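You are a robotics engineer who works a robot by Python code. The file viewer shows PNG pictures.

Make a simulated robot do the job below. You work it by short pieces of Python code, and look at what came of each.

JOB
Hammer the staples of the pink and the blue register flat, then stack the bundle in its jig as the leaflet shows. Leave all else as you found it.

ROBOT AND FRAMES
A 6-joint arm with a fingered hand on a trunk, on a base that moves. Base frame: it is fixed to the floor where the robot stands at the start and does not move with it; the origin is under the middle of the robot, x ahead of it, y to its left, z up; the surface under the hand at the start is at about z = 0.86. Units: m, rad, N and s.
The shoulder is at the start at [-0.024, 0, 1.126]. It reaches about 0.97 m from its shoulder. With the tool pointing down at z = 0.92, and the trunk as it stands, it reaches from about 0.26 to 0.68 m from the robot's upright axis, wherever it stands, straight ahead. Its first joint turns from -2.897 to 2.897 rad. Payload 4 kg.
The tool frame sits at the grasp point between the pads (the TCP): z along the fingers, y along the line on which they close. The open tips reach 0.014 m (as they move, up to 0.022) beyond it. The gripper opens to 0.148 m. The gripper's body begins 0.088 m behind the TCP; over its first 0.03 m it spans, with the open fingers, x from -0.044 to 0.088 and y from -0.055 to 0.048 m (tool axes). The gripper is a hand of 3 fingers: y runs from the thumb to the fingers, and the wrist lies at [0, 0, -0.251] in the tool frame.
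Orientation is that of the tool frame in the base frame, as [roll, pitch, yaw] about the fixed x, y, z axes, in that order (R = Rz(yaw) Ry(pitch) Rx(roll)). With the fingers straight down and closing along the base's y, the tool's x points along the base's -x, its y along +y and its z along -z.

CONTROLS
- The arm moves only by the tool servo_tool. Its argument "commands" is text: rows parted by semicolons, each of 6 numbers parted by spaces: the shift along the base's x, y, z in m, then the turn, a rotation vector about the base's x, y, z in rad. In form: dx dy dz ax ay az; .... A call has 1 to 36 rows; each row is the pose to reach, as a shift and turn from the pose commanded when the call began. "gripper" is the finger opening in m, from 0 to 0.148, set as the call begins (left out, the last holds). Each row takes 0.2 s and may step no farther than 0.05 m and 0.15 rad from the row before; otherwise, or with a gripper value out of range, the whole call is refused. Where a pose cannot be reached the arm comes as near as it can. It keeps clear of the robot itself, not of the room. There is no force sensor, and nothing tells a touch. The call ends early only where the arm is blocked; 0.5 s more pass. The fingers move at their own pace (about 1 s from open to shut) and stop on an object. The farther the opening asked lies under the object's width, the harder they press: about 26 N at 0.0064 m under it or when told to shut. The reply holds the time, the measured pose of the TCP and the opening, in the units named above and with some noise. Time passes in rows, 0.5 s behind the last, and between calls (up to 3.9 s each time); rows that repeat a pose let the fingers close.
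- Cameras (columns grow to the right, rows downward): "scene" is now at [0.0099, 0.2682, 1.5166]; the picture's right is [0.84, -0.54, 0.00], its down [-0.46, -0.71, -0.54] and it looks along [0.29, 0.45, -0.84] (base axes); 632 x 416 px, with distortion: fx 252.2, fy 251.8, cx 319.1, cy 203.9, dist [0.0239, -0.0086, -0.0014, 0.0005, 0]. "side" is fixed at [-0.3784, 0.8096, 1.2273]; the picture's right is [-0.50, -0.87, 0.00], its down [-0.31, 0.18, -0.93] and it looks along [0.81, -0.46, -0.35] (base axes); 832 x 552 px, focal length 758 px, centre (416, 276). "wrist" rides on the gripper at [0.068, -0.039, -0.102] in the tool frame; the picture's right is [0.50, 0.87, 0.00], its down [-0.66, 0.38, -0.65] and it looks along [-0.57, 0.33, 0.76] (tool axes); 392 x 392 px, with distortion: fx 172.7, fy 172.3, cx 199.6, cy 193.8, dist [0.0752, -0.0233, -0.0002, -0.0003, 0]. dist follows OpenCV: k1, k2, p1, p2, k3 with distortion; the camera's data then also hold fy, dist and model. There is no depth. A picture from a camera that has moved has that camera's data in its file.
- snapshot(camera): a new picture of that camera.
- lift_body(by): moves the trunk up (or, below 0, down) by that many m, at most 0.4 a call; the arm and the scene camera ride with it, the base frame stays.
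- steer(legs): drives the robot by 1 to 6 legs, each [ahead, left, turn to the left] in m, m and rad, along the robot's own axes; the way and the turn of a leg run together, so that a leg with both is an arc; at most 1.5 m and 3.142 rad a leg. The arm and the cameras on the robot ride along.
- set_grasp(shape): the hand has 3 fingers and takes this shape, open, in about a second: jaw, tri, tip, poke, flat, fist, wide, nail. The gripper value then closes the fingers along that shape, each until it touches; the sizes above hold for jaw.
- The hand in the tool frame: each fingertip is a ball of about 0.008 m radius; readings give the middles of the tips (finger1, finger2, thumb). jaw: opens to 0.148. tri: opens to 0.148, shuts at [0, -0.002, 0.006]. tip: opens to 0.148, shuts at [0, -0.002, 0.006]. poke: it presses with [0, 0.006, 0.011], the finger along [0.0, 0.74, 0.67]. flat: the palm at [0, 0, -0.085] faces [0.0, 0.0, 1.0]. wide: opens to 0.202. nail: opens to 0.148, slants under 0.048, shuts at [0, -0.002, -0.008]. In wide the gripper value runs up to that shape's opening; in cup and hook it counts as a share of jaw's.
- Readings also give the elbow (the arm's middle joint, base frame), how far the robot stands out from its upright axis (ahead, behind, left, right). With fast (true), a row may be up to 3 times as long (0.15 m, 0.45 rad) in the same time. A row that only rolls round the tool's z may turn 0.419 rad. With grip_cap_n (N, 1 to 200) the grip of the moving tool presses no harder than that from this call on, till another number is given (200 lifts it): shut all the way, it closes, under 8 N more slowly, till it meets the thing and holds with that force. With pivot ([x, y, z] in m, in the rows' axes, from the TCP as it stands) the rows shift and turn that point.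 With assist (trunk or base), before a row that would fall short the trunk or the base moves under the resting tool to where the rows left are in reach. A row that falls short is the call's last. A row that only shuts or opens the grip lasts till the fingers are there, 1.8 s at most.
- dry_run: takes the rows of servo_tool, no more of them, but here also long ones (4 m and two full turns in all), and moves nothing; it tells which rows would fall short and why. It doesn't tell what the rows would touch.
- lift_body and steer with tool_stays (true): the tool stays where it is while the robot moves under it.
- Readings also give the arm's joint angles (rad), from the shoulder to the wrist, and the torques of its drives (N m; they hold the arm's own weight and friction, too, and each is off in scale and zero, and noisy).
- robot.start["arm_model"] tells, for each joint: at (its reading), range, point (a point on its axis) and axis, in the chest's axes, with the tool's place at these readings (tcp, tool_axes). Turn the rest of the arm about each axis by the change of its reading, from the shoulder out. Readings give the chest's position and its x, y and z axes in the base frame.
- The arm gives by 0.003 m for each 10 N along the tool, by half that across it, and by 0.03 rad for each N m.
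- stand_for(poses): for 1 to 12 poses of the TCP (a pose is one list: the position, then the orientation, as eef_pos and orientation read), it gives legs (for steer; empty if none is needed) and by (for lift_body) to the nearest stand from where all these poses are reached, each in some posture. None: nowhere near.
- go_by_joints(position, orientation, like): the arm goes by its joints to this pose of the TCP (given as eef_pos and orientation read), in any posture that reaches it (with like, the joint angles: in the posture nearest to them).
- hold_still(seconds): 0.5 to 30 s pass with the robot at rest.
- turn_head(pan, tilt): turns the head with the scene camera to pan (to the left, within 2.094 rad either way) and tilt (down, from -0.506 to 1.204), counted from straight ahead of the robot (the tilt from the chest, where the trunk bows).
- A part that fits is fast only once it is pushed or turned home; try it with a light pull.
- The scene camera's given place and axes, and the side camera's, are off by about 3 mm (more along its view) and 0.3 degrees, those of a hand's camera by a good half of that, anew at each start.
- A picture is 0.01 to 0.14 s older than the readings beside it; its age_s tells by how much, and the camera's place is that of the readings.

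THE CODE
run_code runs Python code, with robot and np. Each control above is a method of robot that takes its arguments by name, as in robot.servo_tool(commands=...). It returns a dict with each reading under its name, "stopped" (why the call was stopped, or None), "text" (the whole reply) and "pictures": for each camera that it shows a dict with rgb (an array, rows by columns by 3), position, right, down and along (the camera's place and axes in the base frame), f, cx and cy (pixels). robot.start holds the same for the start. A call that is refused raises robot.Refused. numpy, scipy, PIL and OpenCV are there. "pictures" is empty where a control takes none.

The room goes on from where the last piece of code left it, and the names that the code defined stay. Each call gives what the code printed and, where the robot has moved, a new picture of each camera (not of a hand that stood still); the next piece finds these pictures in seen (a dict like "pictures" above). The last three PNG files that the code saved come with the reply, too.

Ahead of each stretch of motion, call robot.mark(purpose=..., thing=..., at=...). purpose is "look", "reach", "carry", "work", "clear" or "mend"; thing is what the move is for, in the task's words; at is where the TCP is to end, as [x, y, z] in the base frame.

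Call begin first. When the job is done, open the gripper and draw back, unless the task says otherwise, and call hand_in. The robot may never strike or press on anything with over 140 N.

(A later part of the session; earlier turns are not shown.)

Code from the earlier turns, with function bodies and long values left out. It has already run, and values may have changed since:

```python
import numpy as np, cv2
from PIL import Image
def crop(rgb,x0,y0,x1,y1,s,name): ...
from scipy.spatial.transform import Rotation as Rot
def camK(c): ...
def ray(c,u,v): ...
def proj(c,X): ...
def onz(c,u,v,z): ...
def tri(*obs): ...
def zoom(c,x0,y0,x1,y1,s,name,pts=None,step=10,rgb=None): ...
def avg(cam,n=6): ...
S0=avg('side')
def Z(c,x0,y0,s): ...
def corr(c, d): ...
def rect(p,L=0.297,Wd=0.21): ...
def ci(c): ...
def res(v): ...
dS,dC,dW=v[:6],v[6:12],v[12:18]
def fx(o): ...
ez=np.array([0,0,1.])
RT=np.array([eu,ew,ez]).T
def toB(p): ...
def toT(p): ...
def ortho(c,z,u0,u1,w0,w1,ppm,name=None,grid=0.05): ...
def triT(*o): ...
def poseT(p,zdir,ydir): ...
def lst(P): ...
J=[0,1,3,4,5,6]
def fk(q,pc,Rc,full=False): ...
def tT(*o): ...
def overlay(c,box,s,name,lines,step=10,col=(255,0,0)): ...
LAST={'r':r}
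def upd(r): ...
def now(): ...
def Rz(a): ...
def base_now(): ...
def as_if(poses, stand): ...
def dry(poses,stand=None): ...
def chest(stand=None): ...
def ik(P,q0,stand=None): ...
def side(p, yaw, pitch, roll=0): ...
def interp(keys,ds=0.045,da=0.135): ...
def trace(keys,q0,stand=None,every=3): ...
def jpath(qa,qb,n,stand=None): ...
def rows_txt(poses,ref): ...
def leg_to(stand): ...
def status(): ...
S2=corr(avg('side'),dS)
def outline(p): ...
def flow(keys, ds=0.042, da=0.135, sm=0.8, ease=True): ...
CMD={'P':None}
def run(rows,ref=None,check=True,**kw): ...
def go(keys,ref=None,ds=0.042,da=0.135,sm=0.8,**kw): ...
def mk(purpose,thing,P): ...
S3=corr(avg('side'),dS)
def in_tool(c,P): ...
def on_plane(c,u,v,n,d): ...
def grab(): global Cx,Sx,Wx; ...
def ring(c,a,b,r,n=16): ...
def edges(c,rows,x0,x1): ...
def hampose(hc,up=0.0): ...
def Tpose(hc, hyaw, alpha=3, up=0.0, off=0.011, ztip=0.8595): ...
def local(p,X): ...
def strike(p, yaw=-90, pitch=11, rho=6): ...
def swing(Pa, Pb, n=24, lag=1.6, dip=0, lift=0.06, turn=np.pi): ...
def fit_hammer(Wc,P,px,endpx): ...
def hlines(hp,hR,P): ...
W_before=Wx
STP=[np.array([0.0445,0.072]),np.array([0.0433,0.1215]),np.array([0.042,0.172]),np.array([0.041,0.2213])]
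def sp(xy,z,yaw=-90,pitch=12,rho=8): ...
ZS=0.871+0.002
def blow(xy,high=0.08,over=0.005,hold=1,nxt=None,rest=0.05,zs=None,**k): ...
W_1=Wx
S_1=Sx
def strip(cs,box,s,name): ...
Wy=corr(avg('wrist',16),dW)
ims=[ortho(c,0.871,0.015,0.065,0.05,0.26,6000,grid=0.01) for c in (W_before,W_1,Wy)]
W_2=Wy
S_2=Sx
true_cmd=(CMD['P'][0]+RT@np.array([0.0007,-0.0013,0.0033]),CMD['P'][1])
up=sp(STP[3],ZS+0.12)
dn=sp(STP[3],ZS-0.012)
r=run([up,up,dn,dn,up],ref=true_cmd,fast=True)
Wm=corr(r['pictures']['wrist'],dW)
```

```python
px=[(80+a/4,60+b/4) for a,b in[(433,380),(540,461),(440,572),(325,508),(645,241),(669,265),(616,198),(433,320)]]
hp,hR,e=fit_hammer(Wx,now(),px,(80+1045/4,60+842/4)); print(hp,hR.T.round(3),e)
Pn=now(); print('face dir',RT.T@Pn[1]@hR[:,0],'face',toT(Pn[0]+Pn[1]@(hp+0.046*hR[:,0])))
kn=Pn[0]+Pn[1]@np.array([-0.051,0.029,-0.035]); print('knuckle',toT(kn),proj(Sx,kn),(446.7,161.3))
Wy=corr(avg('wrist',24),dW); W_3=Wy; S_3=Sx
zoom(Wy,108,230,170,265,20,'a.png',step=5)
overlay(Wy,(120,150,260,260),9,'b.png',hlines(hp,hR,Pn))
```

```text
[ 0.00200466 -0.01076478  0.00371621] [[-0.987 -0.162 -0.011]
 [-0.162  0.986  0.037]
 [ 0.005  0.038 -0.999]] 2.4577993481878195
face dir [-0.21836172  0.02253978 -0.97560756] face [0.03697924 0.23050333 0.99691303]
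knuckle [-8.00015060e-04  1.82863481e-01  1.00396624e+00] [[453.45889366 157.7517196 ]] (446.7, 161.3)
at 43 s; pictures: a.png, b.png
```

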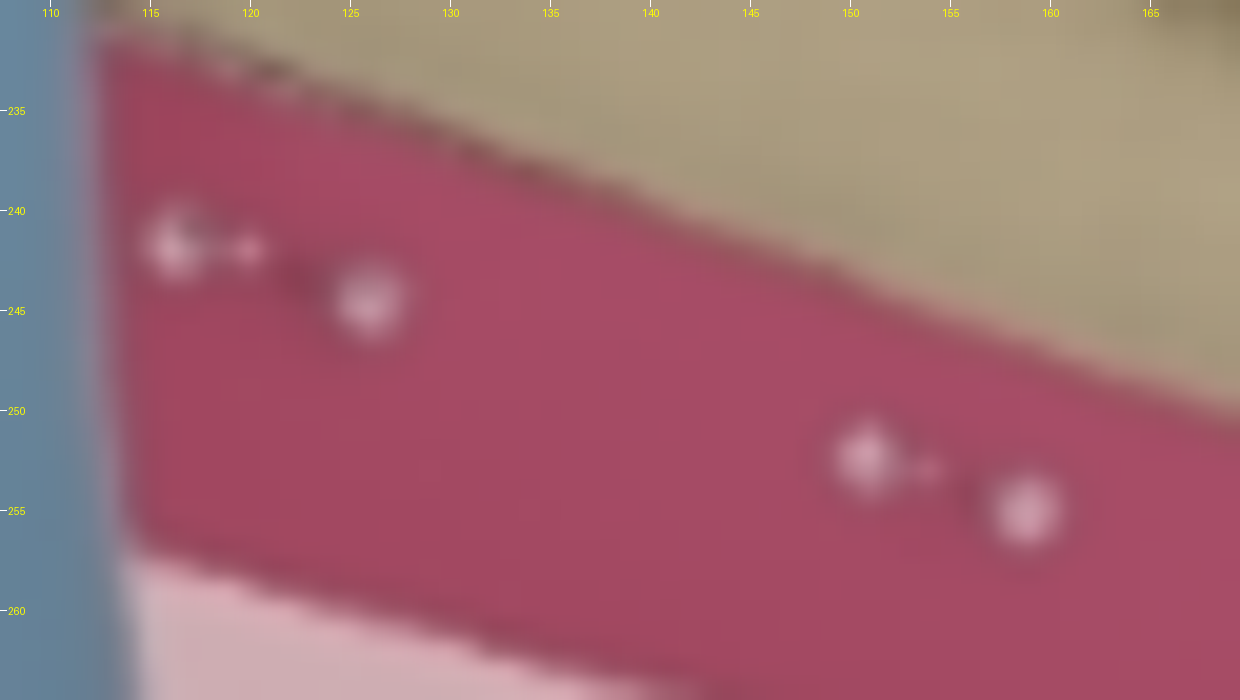

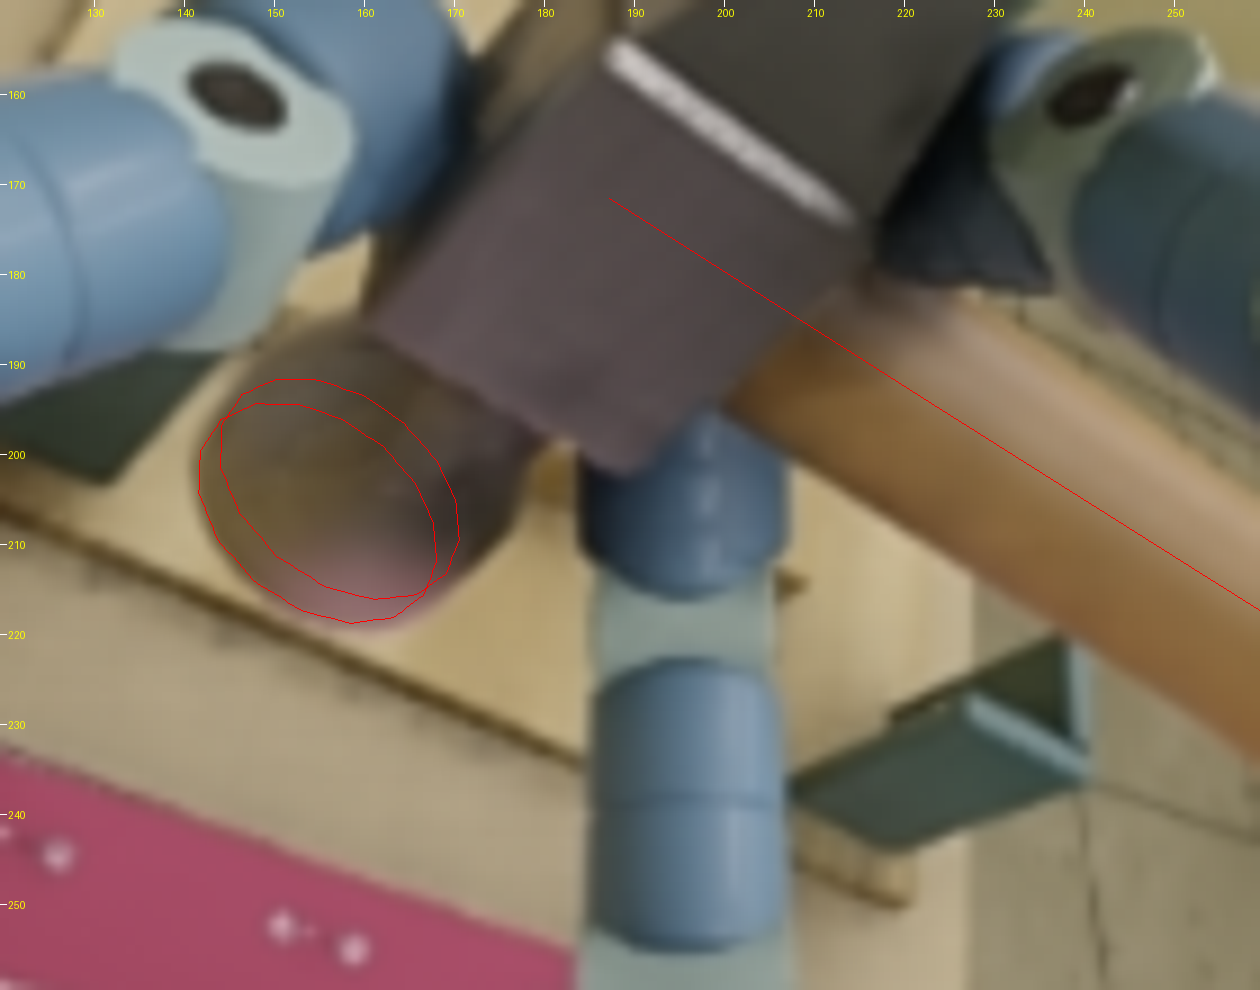

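```python
from scipy import signal
def sim(rows,model,z0):
    dt=0.002; t=np.arange(0,len(rows)*0.2+1.0,dt)
    c=np.interp(t,np.arange(len(rows)+1)*0.2,[z0]+list(rows))
    k=int(0.1/dt); c=np.convolve(np.r_[np.full(k-1,z0),c],np.ones(k)/k,'valid')   # 10 Hz aims
    _,y,_=signal.lsim(model,c-z0,t); y=y+z0
    vel=np.gradient(y,dt); i=np.where(y<0)[0]
    return -y.min()*1000,(-vel[i[0]] if len(i) else 0),(y[int((len(rows)*0.2+0.5)/dt)]-rows[-1])*1000
def so(w,z=1): return signal.TransferFunction([w*w],[1,2*z*w,w*w])
MOD={'w10':so(10),'w13':so(13),'w20':so(20),'t.1':signal.TransferFunction([1],[.1,1]),'t.05':signal.TransferFunction([1],[.05,1]),'w10z.7':so(10,.7)}
tests={'b1':([-.008,-.008,.047],.077),'b2':([-.006,-.006,.052],.122),'b3':([-.015,-.015,.117],.117)}
for d in (.02,.03,.04,.05): tests['tri%g'%d]=([-d,.148-d],.148-d)
for d in (.02,.03): tests['hold%g'%d]=([-d,-d,.148-d],.148-d)
for n,(rw,z0) in tests.items(): print(n.ljust(9),' | '.join('%s %5.1fmm %.2f r%4.1f'%((m,)+sim(rw,M,z0)) for m,M in MOD.items()))
```

```text
b1        w10  -4.0mm 0.00 r-1.6 | w13   0.8mm 0.05 r-0.4 | w20   5.5mm 0.12 r-0.0 | t.1   2.5mm 0.08 r-0.3 | t.05   7.1mm 0.16 r-0.0 | w10z.7   7.1mm 0.15 r 1.7
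b2        w10 -10.5mm 0.00 r-1.6 | w13  -3.9mm 0.00 r-0.5 | w20   2.6mm 0.09 r-0.0 | t.1  -1.8mm 0.00 r-0.3 | t.05   4.8mm 0.12 r-0.0 | w10z.7   5.6mm 0.16 r 1.9
b3        w10  -5.7mm 0.00 r-3.9 | w13   2.6mm 0.12 r-1.1 | w20  10.8mm 0.22 r-0.0 | t.1   5.7mm 0.15 r-0.6 | t.05  13.6mm 0.30 r-0.0 | w10z.7  12.3mm 0.26 r 4.1
tri0.02   w10 -48.0mm 0.00 r-3.7 | w13 -37.0mm 0.00 r-1.1 | w20 -21.6mm 0.00 r-0.1 | t.1 -29.2mm 0.00 r-0.6 | t.05 -11.3mm 0.00 r-0.0 | w10z.7 -30.5mm 0.00 r 4.0
tri0.03   w10 -38.0mm 0.00 r-3.7 | w13 -27.0mm 0.00 r-1.1 | w20 -11.6mm 0.00 r-0.1 | t.1 -19.2mm 0.00 r-0.6 | t.05  -1.3mm 0.00 r-0.0 | w10z.7 -20.5mm 0.00 r 4.0
tri0.04   w10 -28.0mm 0.00 r-3.7 | w13 -17.0mm 0.00 r-1.1 | w20  -1.6mm 0.00 r-0.1 | t.1  -9.2mm 0.00 r-0.6 | t.05   8.7mm 0.42 r-0.0 | w10z.7 -10.5mm 0.00 r 4.0
tri0.05   w10 -18.0mm 0.00 r-3.7 | w13  -7.0mm 0.00 r-1.1 | w20   8.4mm 0.36 r-0.1 | t.1   0.8mm 0.11 r-0.6 | t.05  18.7mm 0.59 r-0.0 | w10z.7  -0.5mm 0.00 r 4.0
hold0.02  w10  -3.2mm 0.00 r-4.3 | w13   6.1mm 0.19 r-1.2 | w20  15.3mm 0.29 r-0.1 | t.1   9.6mm 0.20 r-0.7 | t.05  18.4mm 0.38 r-0.0 | w10z.7  17.0mm 0.32 r 4.5
hold0.03  w10   6.8mm 0.19 r-4.3 | w13  16.1mm 0.28 r-1.2 | w20  25.3mm 0.40 r-0.1 | t.1  19.6mm 0.30 r-0.7 | t.05  28.4mm 0.51 r-0.0 | w10z.7  27.0mm 0.39 r 4.5
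at 43 s; pictures: none, as the robot has not moved
```

```python
def hp_(c,box):
    x0,y0,x1,y1=box; g=c['rgb'][y0:y1,x0:x1].astype('f4').mean(2); return g-cv2.GaussianBlur(g,(0,0),2)
def same(a,b,box=(380,275,480,300)):
    A,B=hp_(a,box),hp_(b,box); return round(float((A*B).sum()/np.sqrt((A*A).sum()*(B*B).sum())),3)
L=[S0,S2,S3,S_1,S_2,S_3]
print('pink',[same(a,b) for a,b in zip(L[:-1],L[1:])])
print('blue',[same(a,b,(200,350,330,400)) for a,b in zip(L[:-1],L[1:])])
```

```text
pink [0.992, 0.992, 0.981, 0.988, 0.989]
blue [0.995, 0.995, 0.994, 0.995, 0.994]
at 43 s; pictures: none, as the robot has not moved
```

```python
for d in (.02,.03,.04,.05): print(d,' | '.join('%s %5.1fmm %.2f'%((m,)+sim([-d,.05],M,.148-d)[:2]) for m,M in MOD.items()))
upd(robot.hold_still(seconds=1.0)); status()
face_t=hp+0.046*hR[:,0]
OR=dict(pitch=8,rho=14)
def sp(xy,z,yaw=-90,pitch=8,rho=14): return strike([xy[0]-0.002,xy[1]-0.001,z],yaw,pitch,rho)
P=sp(STP[3],ZS); print('face dir',RT.T@P[1]@hR[:,0],'knuckle',toT(P[0]+P[1]@np.array([-0.0555,0.021,-0.035])),'end',toT(P[0]+P[1]@(hp+0.255*hR[:,1])))
def tap(xy,d,ref,A=0.147,rest=0.05,**k):
    top=sp(xy,ZS+A-d,**k)
    wind=flow([ref,top],ds=0.04,da=0.12,ease=False)
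    return wind+[top,sp(xy,ZS-d,**k),sp(xy,ZS+rest,**k)]
ref=now()
run(tap(STP[3],0.025,ref),ref=ref,fast=True)
upd(robot.hold_still(seconds=0.7)); status(); print('cmd',toT(CMD['P'][0]).round(4))
grab(); W_4=corr(avg('wrist',16),dW)
zoom(W_4,110,190,200,250,14,'a.png',step=5)
zoom(Wx,80,60,392,320,4,'b.png')
```

```text
0.02 w10 -31.5mm 0.00 | w13 -22.5mm 0.00 | w20 -10.2mm 0.00 | t.1 -17.8mm 0.00 | t.05  -2.5mm 0.00 | w10z.7 -13.1mm 0.00
0.03 w10 -24.5mm 0.00 | w13 -15.0mm 0.00 | w20  -2.1mm 0.00 | t.1  -9.9mm 0.00 | t.05   6.1mm 0.32 | w10z.7  -6.1mm 0.00
0.04 w10 -17.2mm 0.00 | w13  -7.3mm 0.00 | w20   6.1mm 0.28 | t.1  -1.7mm 0.00 | t.05  14.7mm 0.50 | w10z.7   1.2mm 0.10
0.05 w10  -9.5mm 0.00 | w13   0.6mm 0.07 | w20  14.5mm 0.44 | t.1   6.7mm 0.30 | t.05  23.5mm 0.61 | w10z.7   8.8mm 0.28
t 43.6 stopped None | TCP [0.0433 0.2184 1.0421] z [ 0.978 -0.005 -0.207] y [ 0.024 -0.99   0.136] | grip 0.0354 [[0.017, 0.011, 0.0065], [-0.0127, 0.0086, 0.0041], [-0.0009, -0.0294, 0.0049]]
  base [-0.404 -0.197] 0.006 q [0.428, 0.623, 0.0, 1.878, -1.812, 1.14, -2.21] tau [1.76, -20.65, -0.37, -6.86, -0.99, 1.85, -0.2] chest z 1.1291
face dir [-0.14944002 -0.08183976 -0.98537807] knuckle [8.38923941e-04 1.79331765e-01 8.76071933e-01] end [ 0.05798634 -0.02991853  0.93758486]
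t 45.9 stopped None | TCP [0.0381 0.2085 0.9663] z [ 0.99   0.001 -0.139] y [ 0.035 -0.97   0.242] | grip 0.0348 [[0.0163, 0.0129, 0.0067], [-0.0114, 0.0065, 0.003], [0.0005, -0.0308, 0.005]]
  base [-0.404 -0.197] 0.006 q [0.414, 0.82, 0.0, 1.873, -1.904, 1.262, -2.112] tau [1.64, -21.78, -0.43, -5.44, -0.66, 1.99, -0.19] chest z 1.1291
t 46.6 stopped None | TCP [0.0386 0.2087 0.9664] z [ 0.99   0.001 -0.139] y [ 0.035 -0.97   0.242] | grip 0.035 [[0.0206, 0.011, 0.0056], [-0.0084, 0.0077, 0.0015], [0.0004, -0.0279, 0.0051]]
  base [-0.404 -0.197] 0.006 q [0.414, 0.82, 0.0, 1.871, -1.904, 1.262, -2.112] tau [1.74, -21.63, -0.26, -5.1, -0.67, 2.02, -0.23] chest z 1.1291
cmd [0.0423 0.2131 0.9695]
at 47 s; pictures: scene, wrist, side, a.png, b.png
```

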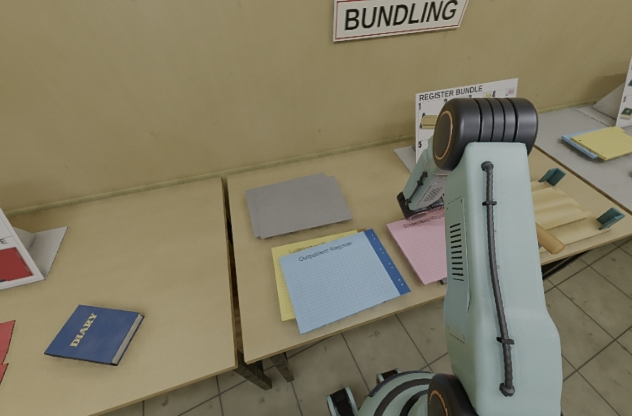

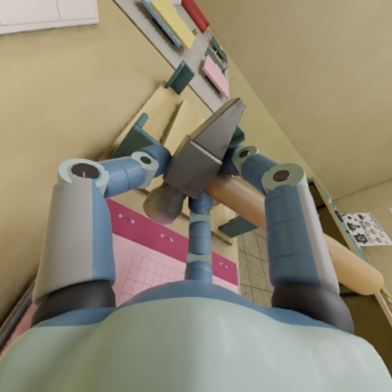

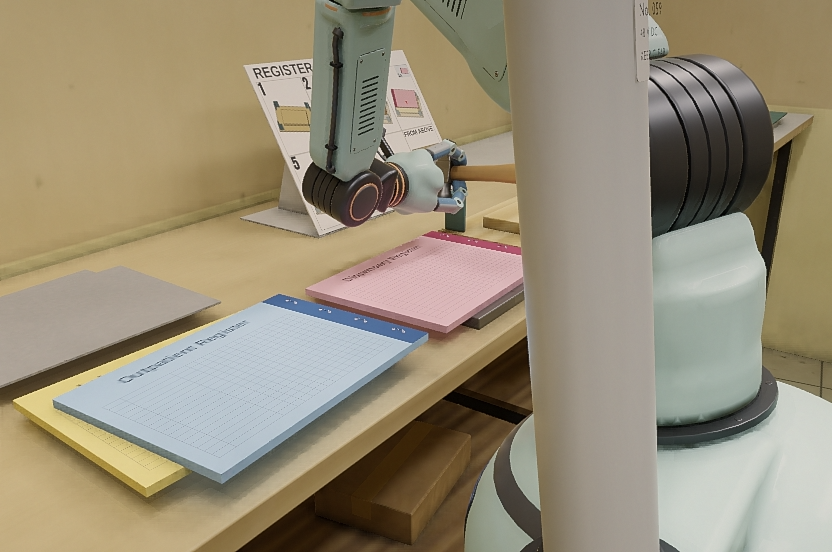

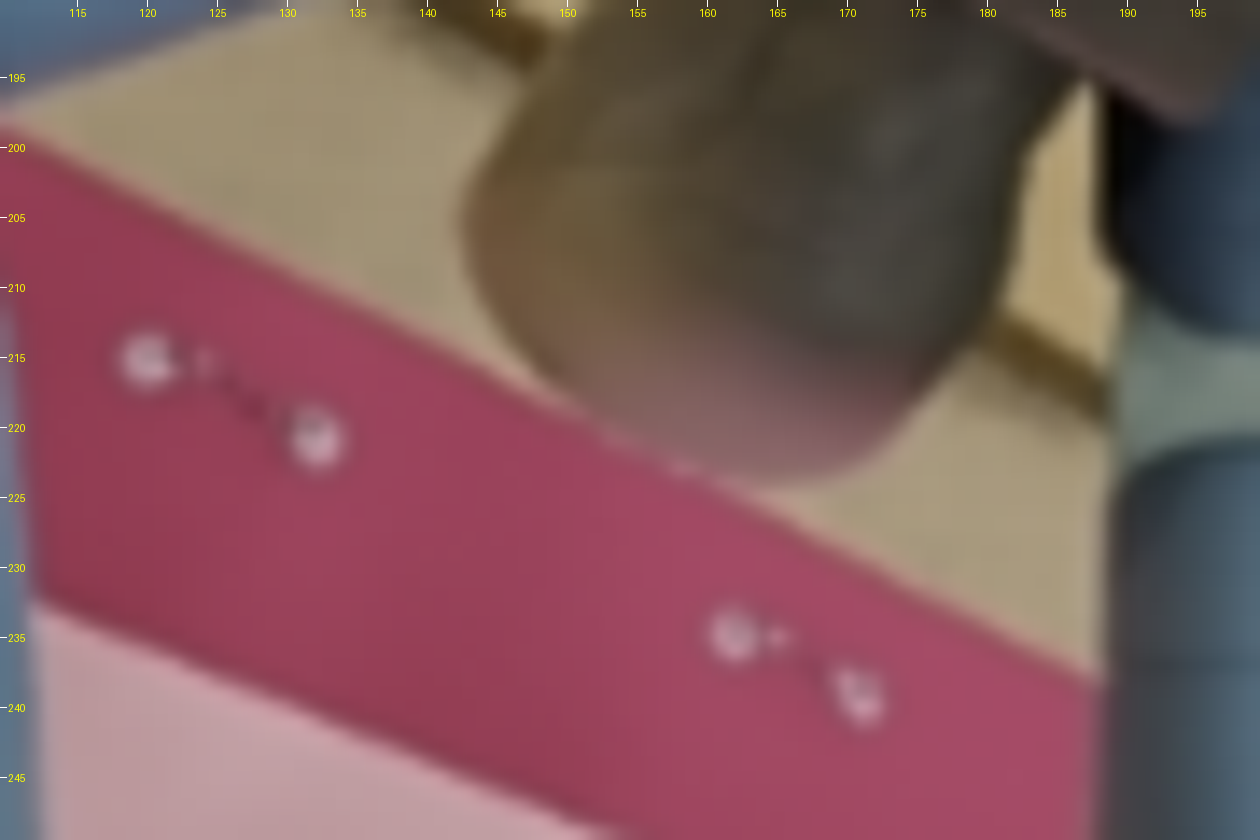

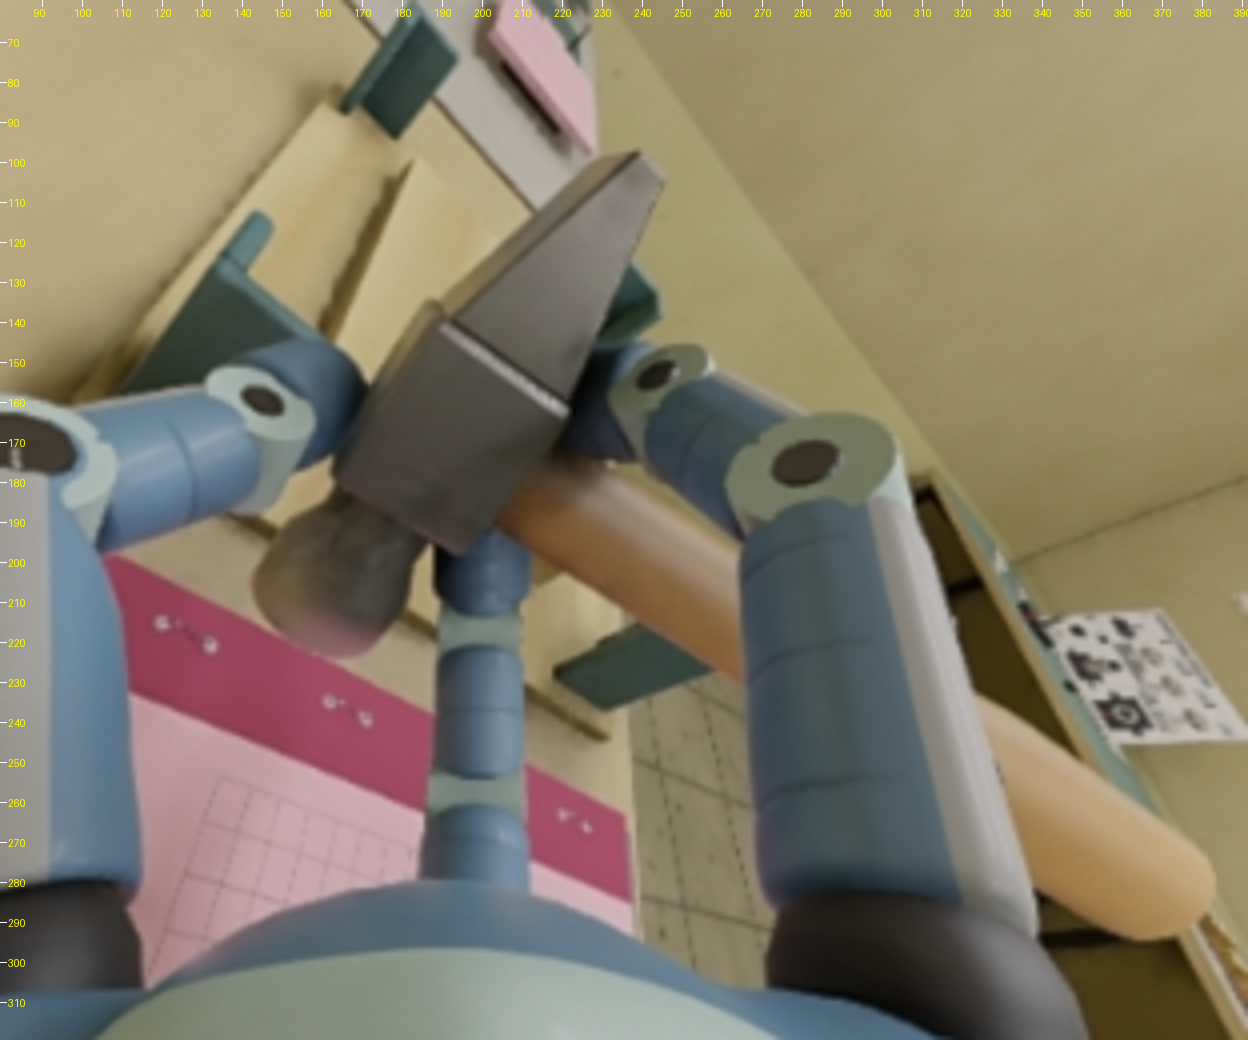

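```python
def leg_h(c,a,b,s):
    A=onz(c,a[0]+.0,a[1],0.871);B=onz(c,b[0],b[1],0.871); d=(B-A)/np.linalg.norm(B-A); n=np.cross(d,ez)
    X=on_plane(c,s[0],s[1],n,A@n); return round((X[2]-0.871)*1000,2),round(((X-A)@d)*1000,1),toT((A+B)/2)[:2].round(4)
def blob(c,u,v,r=2):
    g=c['rgb'].astype(float)[:,:,1]; x,y=int(u),int(v); p=g[y-r:y+r+1,x-r:x+r+1]; p=np.clip(p-np.percentile(p,30),0,None)**2
    Y,X=np.mgrid[y-r:y+r+1,x-r:x+r+1]; return ((X*p).sum()/p.sum()+.5,(Y*p).sum()/p.sum()+.5)
def profile(c,cen,ang=1.5,z=0.871,name=None):
    # picture of the upright plane through a staple, holes found by their bright rings
    d=RT@np.array([-np.sin(np.radians(ang)),np.cos(np.radians(ang)),0]); X=toB([cen[0],cen[1],z])
    uv=proj(c,[X+d*0.0065,X-d*0.0065]); H=[blob(c,*blob(c,*q,3)) for q in uv]
    A,B=[onz(c,*q,z) for q in H]; m=(A+B)/2; d=(B-A)/np.linalg.norm(B-A)
    s,h=np.meshgrid(np.linspace(-0.011,0.011,330),np.linspace(0.007,-0.004,165))
    uv=proj(c,m+s.reshape(-1,1)*d+h.reshape(-1,1)*ez)-.5
    im=cv2.remap(c['rgb'],uv[:,0].reshape(s.shape).astype('f4'),uv[:,1].reshape(s.shape).astype('f4'),cv2.INTER_CUBIC).astype(float)
    k=im[:,:,1]/(im[:,:,0]+1); k=(k-np.median(k))/0.2; k=np.clip(k,0,1)*255
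    out=np.concatenate([im,np.repeat(k[:,:,None],3,2)],1).astype(np.uint8)
    for hh in (0,0.003): out[int((0.007-hh)/0.011*164),::6]=(0,255,0)
    return out,toT(m)[:2].round(4)
rowsI=[]
for c in (W_before,W_1,W_2,W_3,W_4):
    a,m=profile(c,STP[3]+[0.002,0]); b,m2=profile(c,STP[2]+[0.002,0]); rowsI.append(np.concatenate([a,b],1)); print(m,m2)
Image.fromarray(np.concatenate(rowsI,0)).save('a.png')
px=[(80+a/4,60+b/4) for a,b in[(443,320),(570,412),(460,555),(333,475),(642,155),(666,180),(618,157),(432,298)]]
hp,hR,e=fit_hammer(Wx,now(),px,(80+1170/4,60+885/4)); print(hp,hR.T.round(3),e)
Pn=now(); print('face dir',RT.T@Pn[1]@hR[:,0],'face',toT(Pn[0]+Pn[1]@(hp+0.046*hR[:,0])))
```

```text
[0.042  0.2203] [0.0438 0.1714]
[0.0437 0.2207] [0.0448 0.1703]
[0.0435 0.2219] [0.0451 0.1716]
[0.0422 0.2209] [0.0438 0.1705]
[0.0434 0.2186] [0.0446 0.1679]
[ 0.00835005 -0.00924532  0.00459241] [[-0.978 -0.11  -0.177]
 [-0.102  0.993 -0.053]
 [ 0.181 -0.033 -0.983]] 2.569102085478562
face dir [-0.3104574  -0.13273023 -0.94127514] face [0.02963818 0.21359972 0.92824454]
at 47 s; pictures: a.png
```

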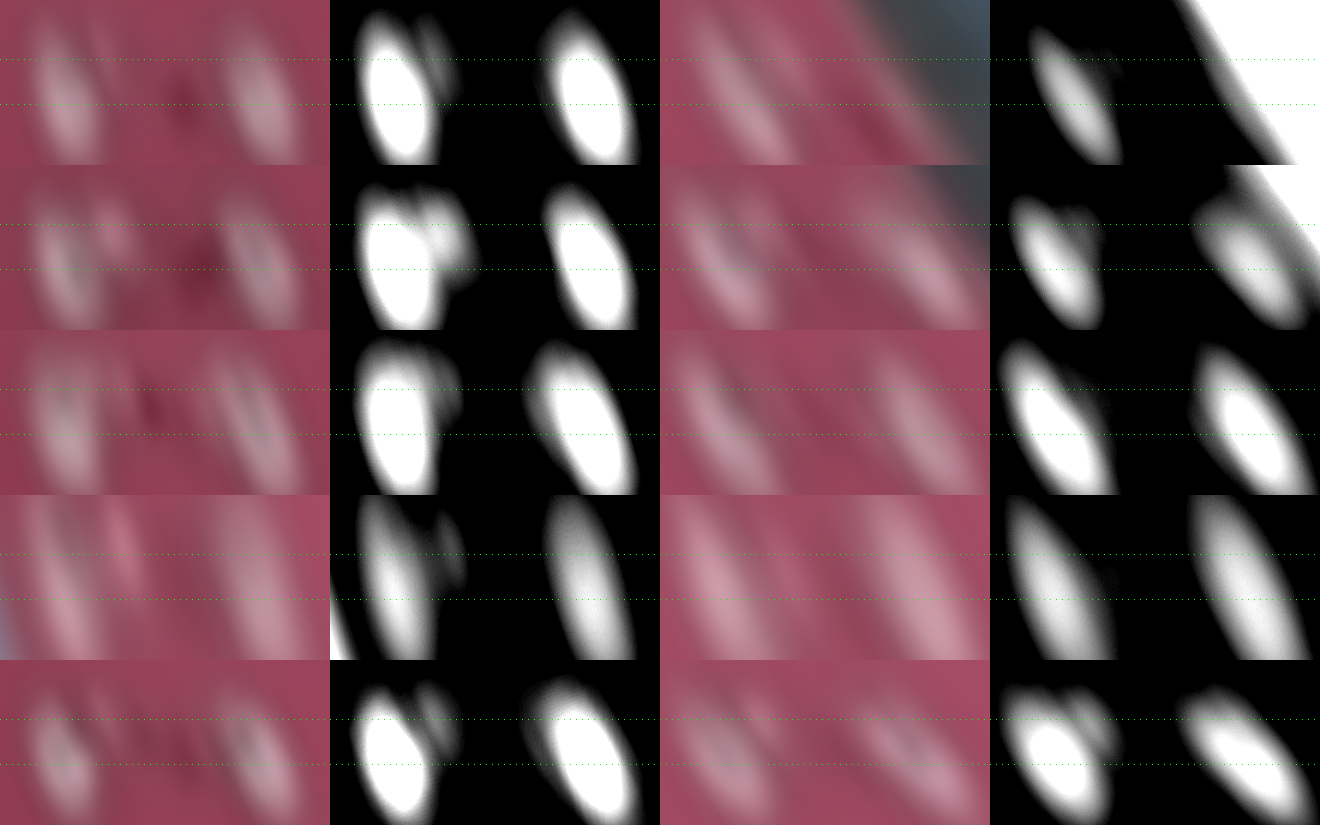

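```python
S_4=Sx
print(same(S_3,S_4),same(S0,S_4),same(S0,S_4,(380,300,480,320)),same(S0,S_3,(380,300,480,320)))
strip([S0,S_3,S_4],(300,255,525,340),5,'a.png')
overlay(Sx,(400,130,530,260),9,'b.png',hlines(hp,hR,Pn))
overlay(Wx,(120,140,260,250),9,'c.png',hlines(hp,hR,Pn))
```

```text
0.991 0.962 0.957 0.96
at 47 s; pictures: a.png, b.png, c.png
```

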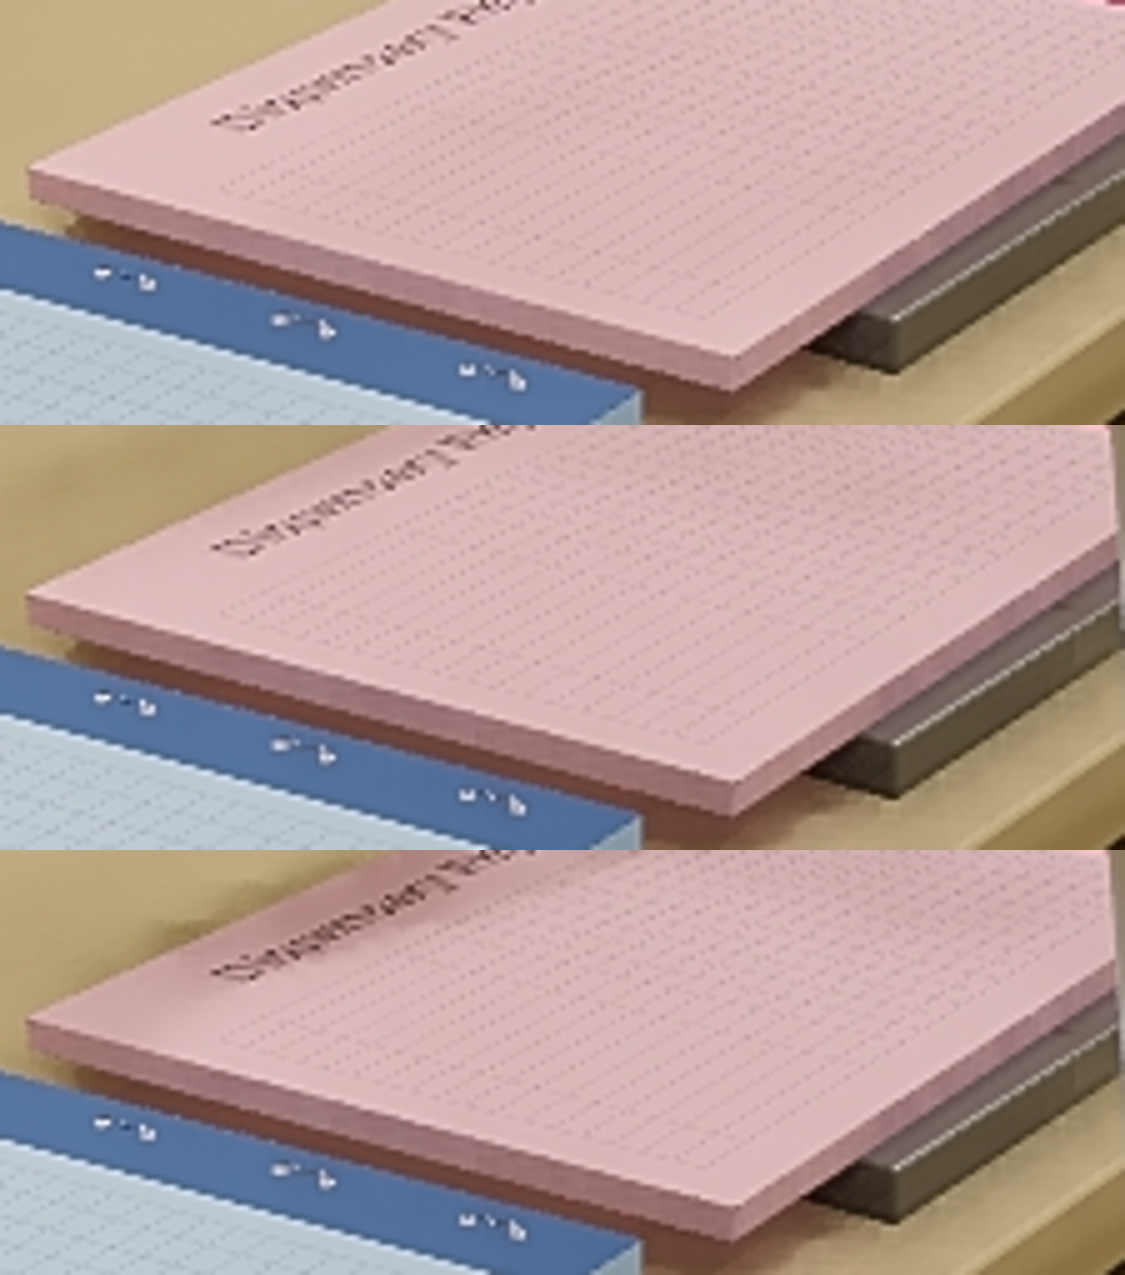

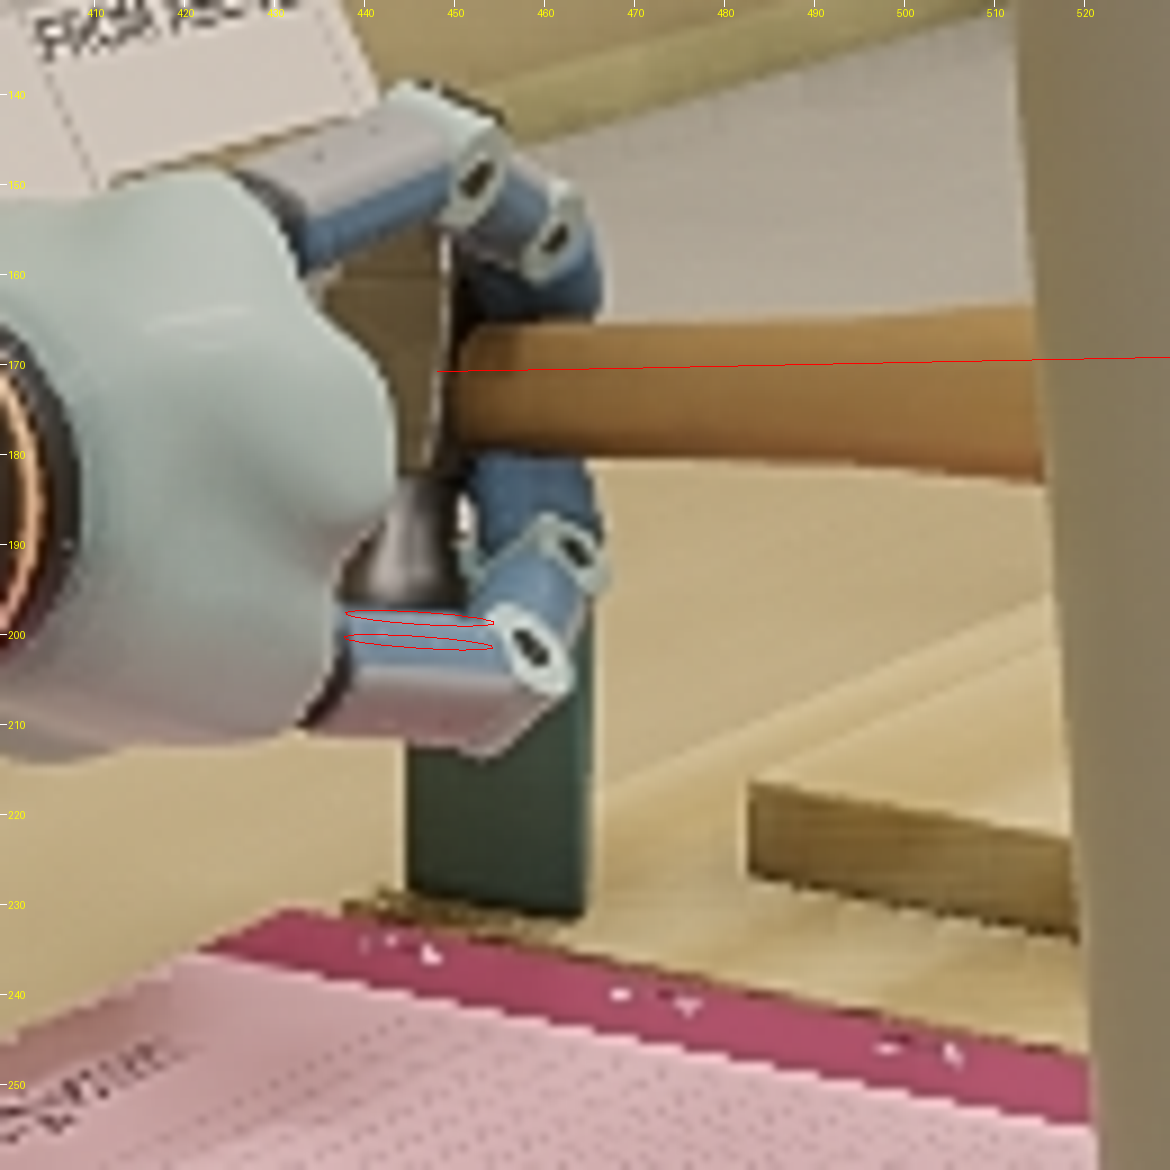

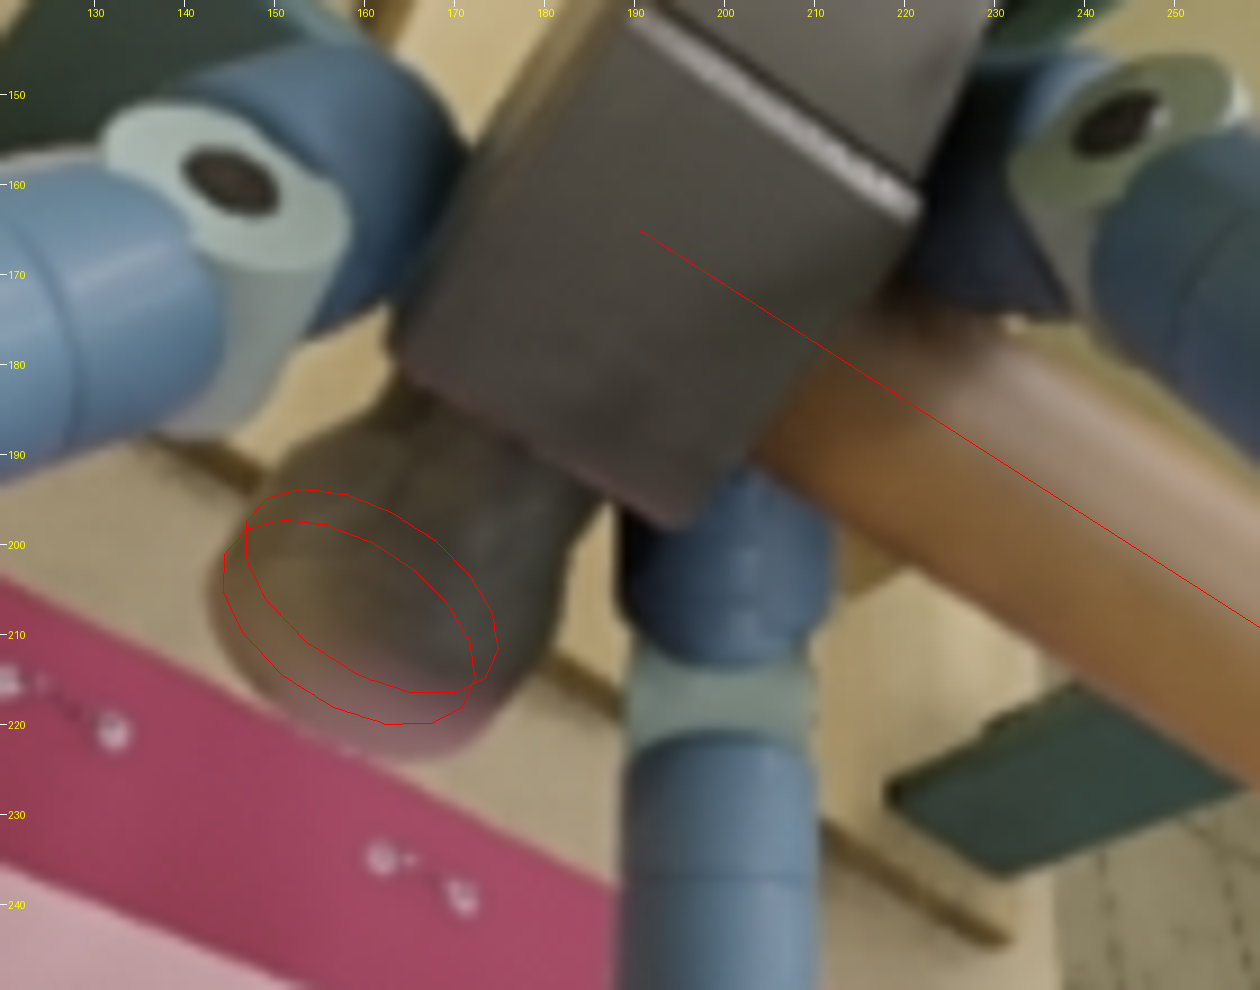

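```python
def hframe(az):
    a=np.radians(az); h=np.array([-np.sin(a),np.cos(a),0]); f=np.cross(h,ez); return RT@np.array([f,h,ez]).T
def place_hammer(hc,az,hp,hR):
    R=hframe(az)@hR.T; return toB(hc)-R@hp,R
AZ=112; HP=np.array([-0.02,0.175,0.871+0.0128])
Pl=place_hammer(HP,AZ,hp,hR); Pl1=(Pl[0]+ez*0.045,Pl[1])
q=np.array(LAST['r']['joint angles']); P0=now()
rows=flow([P0,Pl1,Pl],ds=0.03,da=0.125)
for P in rows:
    q,e=ik(P,q); print(toT(P[0]).round(3),toT(P[0]+P[1]@(hp+0.255*hR[:,1])).round(3),q[J].round(2),round(e,3))
Gn=Tpose(HP[:2],-AZ+8,alpha=15,ztip=0.871+0.0135); print(ik(Gn,q))
```

```text
[0.036 0.208 0.965] [ 0.025 -0.035  1.   ] [ 0.41  0.8   1.86 -1.84  1.23 -2.12] 0.0
[0.031 0.205 0.963] [ 0.003 -0.037  0.984] [ 0.4   0.78  1.82 -1.72  1.17 -2.14] 0.0
[0.026 0.203 0.96 ] [-0.02  -0.037  0.969] [ 0.4   0.76  1.79 -1.59  1.12 -2.17] 0.0
[0.021 0.201 0.958] [-0.043 -0.035  0.956] [ 0.4   0.74  1.76 -1.47  1.08 -2.2 ] 0.0
[0.016 0.199 0.955] [-0.066 -0.032  0.944] [ 0.41  0.72  1.73 -1.35  1.04 -2.24] 0.0
[0.011 0.197 0.953] [-0.09  -0.026  0.934] [ 0.42  0.7   1.69 -1.22  1.01 -2.27] 0.0
[0.005 0.195 0.95 ] [-0.113 -0.018  0.926] [ 0.44  0.69  1.67 -1.09  0.98 -2.32] 0.0
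[0.    0.193 0.948] [-0.136 -0.009  0.92 ] [ 0.46  0.67  1.64 -0.97  0.96 -2.36] 0.0
[-0.005  0.19   0.945] [-0.158  0.002  0.916] [ 0.49  0.66  1.62 -0.84  0.94 -2.4 ] 0.0
[-0.01   0.188  0.943] [-0.179  0.014  0.914] [ 0.52  0.65  1.61 -0.71  0.93 -2.44] 0.0
[-0.015  0.186  0.94 ] [-0.199  0.028  0.914] [ 0.55  0.64  1.59 -0.58  0.91 -2.49] 0.0
[-0.02   0.184  0.938] [-0.218  0.042  0.915] [ 0.58  0.63  1.59 -0.45  0.9  -2.53] 0.0
[-0.025  0.182  0.935] [-0.235  0.056  0.919] [ 0.62  0.62  1.59 -0.32  0.89 -2.58] 0.0
[-0.03   0.18   0.928] [-0.249  0.072  0.92 ] [ 0.66  0.62  1.59 -0.2   0.87 -2.62] 0.0
[-0.032  0.179  0.9  ] [-0.256  0.079  0.897] [ 0.67  0.66  1.6  -0.14  0.82 -2.63] 0.0
[-0.033  0.179  0.886] [-0.256  0.079  0.884] [ 0.67  0.69  1.61 -0.14  0.79 -2.63] 0.0
(array([ 0.84017717,  0.62261792,  0.        ,  1.7475481 ,  0.483251  ,
        0.63598884, -3.00197   ]), np.float64(0.04486465234893053))
at 47 s; pictures: none, as the robot has not moved
```

```python
AZ=92; HP=np.array([-0.018,0.165,0.871+0.0128])
Pl=place_hammer(HP,AZ,hp,hR); Pl1=(Pl[0]+ez*0.05,Pl[1])
Pm=place_hammer([0.0,0.18,0.955],125,hp,hR); Pm=(Pm[0],Rot.from_rotvec(hframe(125)[:,1]*np.radians(25)).as_matrix()@Pm[1])
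q=np.array(LAST['r']['joint angles']); P0=now(); ok=True
rows=flow([P0,Pm,Pl1,(Pl[0]+ez*0.015,Pl[1])],ds=0.03,da=0.125)+flow([(Pl[0]+ez*0.015,Pl[1]),Pl],ds=0.006,ease=False)
for i,P in enumerate(rows):
    q,e=ik(P,q); E=toT(P[0]+P[1]@(hp+0.255*hR[:,1]))
    if i%2==0: print(toT(P[0]).round(3),E.round(3),q[J].round(2),round(e,3))
    ok&=e<2e-3
Gn=Tpose(HP[:2],-(AZ+6),alpha=15,ztip=0.871+0.0135); qq,e=ik(Gn,q); print(qq,e)
if ok and e<2e-3 and qq[6]>-2.95:
    mk("mend","hammer",Pl)
    run(rows,P0)
    grab(); zoom(Wx,80,60,392,320,4,'a.png'); zoom(Sx,300,150,530,320,5,'b.png')
```

```text
[0.036 0.207 0.966] [ 0.023 -0.035  1.003] [ 0.41  0.81  1.85 -1.83  1.23 -2.13] 0.0
[0.026 0.202 0.964] [-0.026 -0.037  0.981] [ 0.39  0.77  1.76 -1.56  1.16 -2.22] 0.0
[0.016 0.197 0.963] [-0.076 -0.03   0.965] [ 0.4   0.75  1.67 -1.29  1.13 -2.32] 0.0
[0.006 0.191 0.961] [-0.125 -0.015  0.955] [ 0.43  0.73  1.57 -1.03  1.12 -2.41] 0.0
[-0.003  0.186  0.959] [-0.17   0.007  0.953] [ 0.48  0.72  1.49 -0.78  1.14 -2.49] 0.0
[-0.012  0.181  0.957] [-0.209  0.035  0.954] [ 0.53  0.71  1.43 -0.56  1.16 -2.52] 0.0
[-0.018  0.178  0.95 ] [-0.239  0.073  0.943] [ 0.59  0.69  1.43 -0.4   1.13 -2.47] 0.0
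[-0.024  0.175  0.943] [-0.261  0.115  0.935] [ 0.65  0.66  1.47 -0.24  1.05 -2.4 ] 0.0
[-0.028  0.173  0.915] [-0.272  0.154  0.912] [ 0.7   0.67  1.54 -0.1   0.93 -2.35] 0.0
[-0.029  0.173  0.896] [-0.273  0.156  0.894] [ 0.7   0.7   1.55 -0.09  0.89 -2.34] 0.0
[-0.029  0.173  0.886] [-0.273  0.156  0.884] [ 0.69  0.72  1.55 -0.09  0.87 -2.34] 0.0
[ 0.8652654   0.60377965  0.          1.80419375  0.55005263  0.58663994
 -3.00197   ] 0.026140932059688992
at 47 s; pictures: none, as the robot has not moved
```

```python
AZ=72; HP=np.array([-0.022,0.175,0.871+0.0128])
Pl=place_hammer(HP,AZ,hp,hR); Pl1=(Pl[0]+ez*0.05,Pl[1])
Pm=place_hammer([0.0,0.185,0.955],125,hp,hR); Pm=(Pm[0],Rot.from_rotvec(hframe(125)[:,1]*np.radians(25)).as_matrix()@Pm[1])
q=np.array(LAST['r']['joint angles']); P0=now(); ok=True
rows=flow([P0,Pm,Pl1,(Pl[0]+ez*0.015,Pl[1])],ds=0.03,da=0.125)+flow([(Pl[0]+ez*0.015,Pl[1]),Pl],ds=0.006,ease=False)
for i,P in enumerate(rows):
    q,e=ik(P,q); E=toT(P[0]+P[1]@(hp+0.255*hR[:,1]))
    if i%4==0: print(toT(P[0]).round(3),E.round(3),q[J].round(2),round(e,3))
    ok&=e<2e-3
Gn=Tpose(HP[:2],-(AZ+6),alpha=15,ztip=0.871+0.0135); qq,e=ik(Gn,q); print(qq,e)
if ok and e<2e-3 and qq[6]>-2.95:
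    mk("mend","hammer",Pl)
    run(rows,P0)
    grab(); zoom(Wx,80,60,392,320,4,'a.png'); zoom(Sx,300,150,530,320,5,'b.png')
```

```text
[0.036 0.207 0.966] [ 0.023 -0.034  1.003] [ 0.41  0.81  1.85 -1.83  1.23 -2.13] 0.0
[0.016 0.198 0.963] [-0.079 -0.027  0.964] [ 0.4   0.75  1.65 -1.27  1.13 -2.33] 0.0
[-0.004  0.19   0.959] [-0.174  0.013  0.954] [ 0.48  0.73  1.47 -0.76  1.16 -2.5 ] 0.0
[-0.018  0.186  0.952] [-0.244  0.094  0.941] [ 0.58  0.73  1.36 -0.4   1.2  -2.41] 0.0
[-0.026  0.186  0.941] [-0.27   0.203  0.931] [ 0.66  0.71  1.38 -0.15  1.13 -2.16] 0.0
[-0.029  0.186  0.896] [-0.265  0.254  0.894] [ 0.7   0.75  1.45 -0.04  0.99 -2.04] 0.0
[ 0.82523554  0.57826795  0.          1.8686803   0.5858772   0.45119911
 -2.68050065] 4.240417431618847e-06
t 51.5 stopped None | TCP [-0.0277  0.1847  0.887 ] z [-0.005 -0.189 -0.982] y [-0.978  0.205 -0.034] | grip 0.0344 [[0.0241, 0.0084, 0.0073], [-0.0029, 0.0095, 0.0008], [0.0007, -0.0284, 0.0041]]
  base [-0.404 -0.197] 0.006 q [0.7, 0.766, 0.0, 1.443, -0.04, 0.981, -2.037] tau [1.35, -18.88, -0.18, -6.05, -0.03, -0.21, -0.04] chest z 1.1292
at 52 s; pictures: scene, wrist, side, a.png, b.png
```

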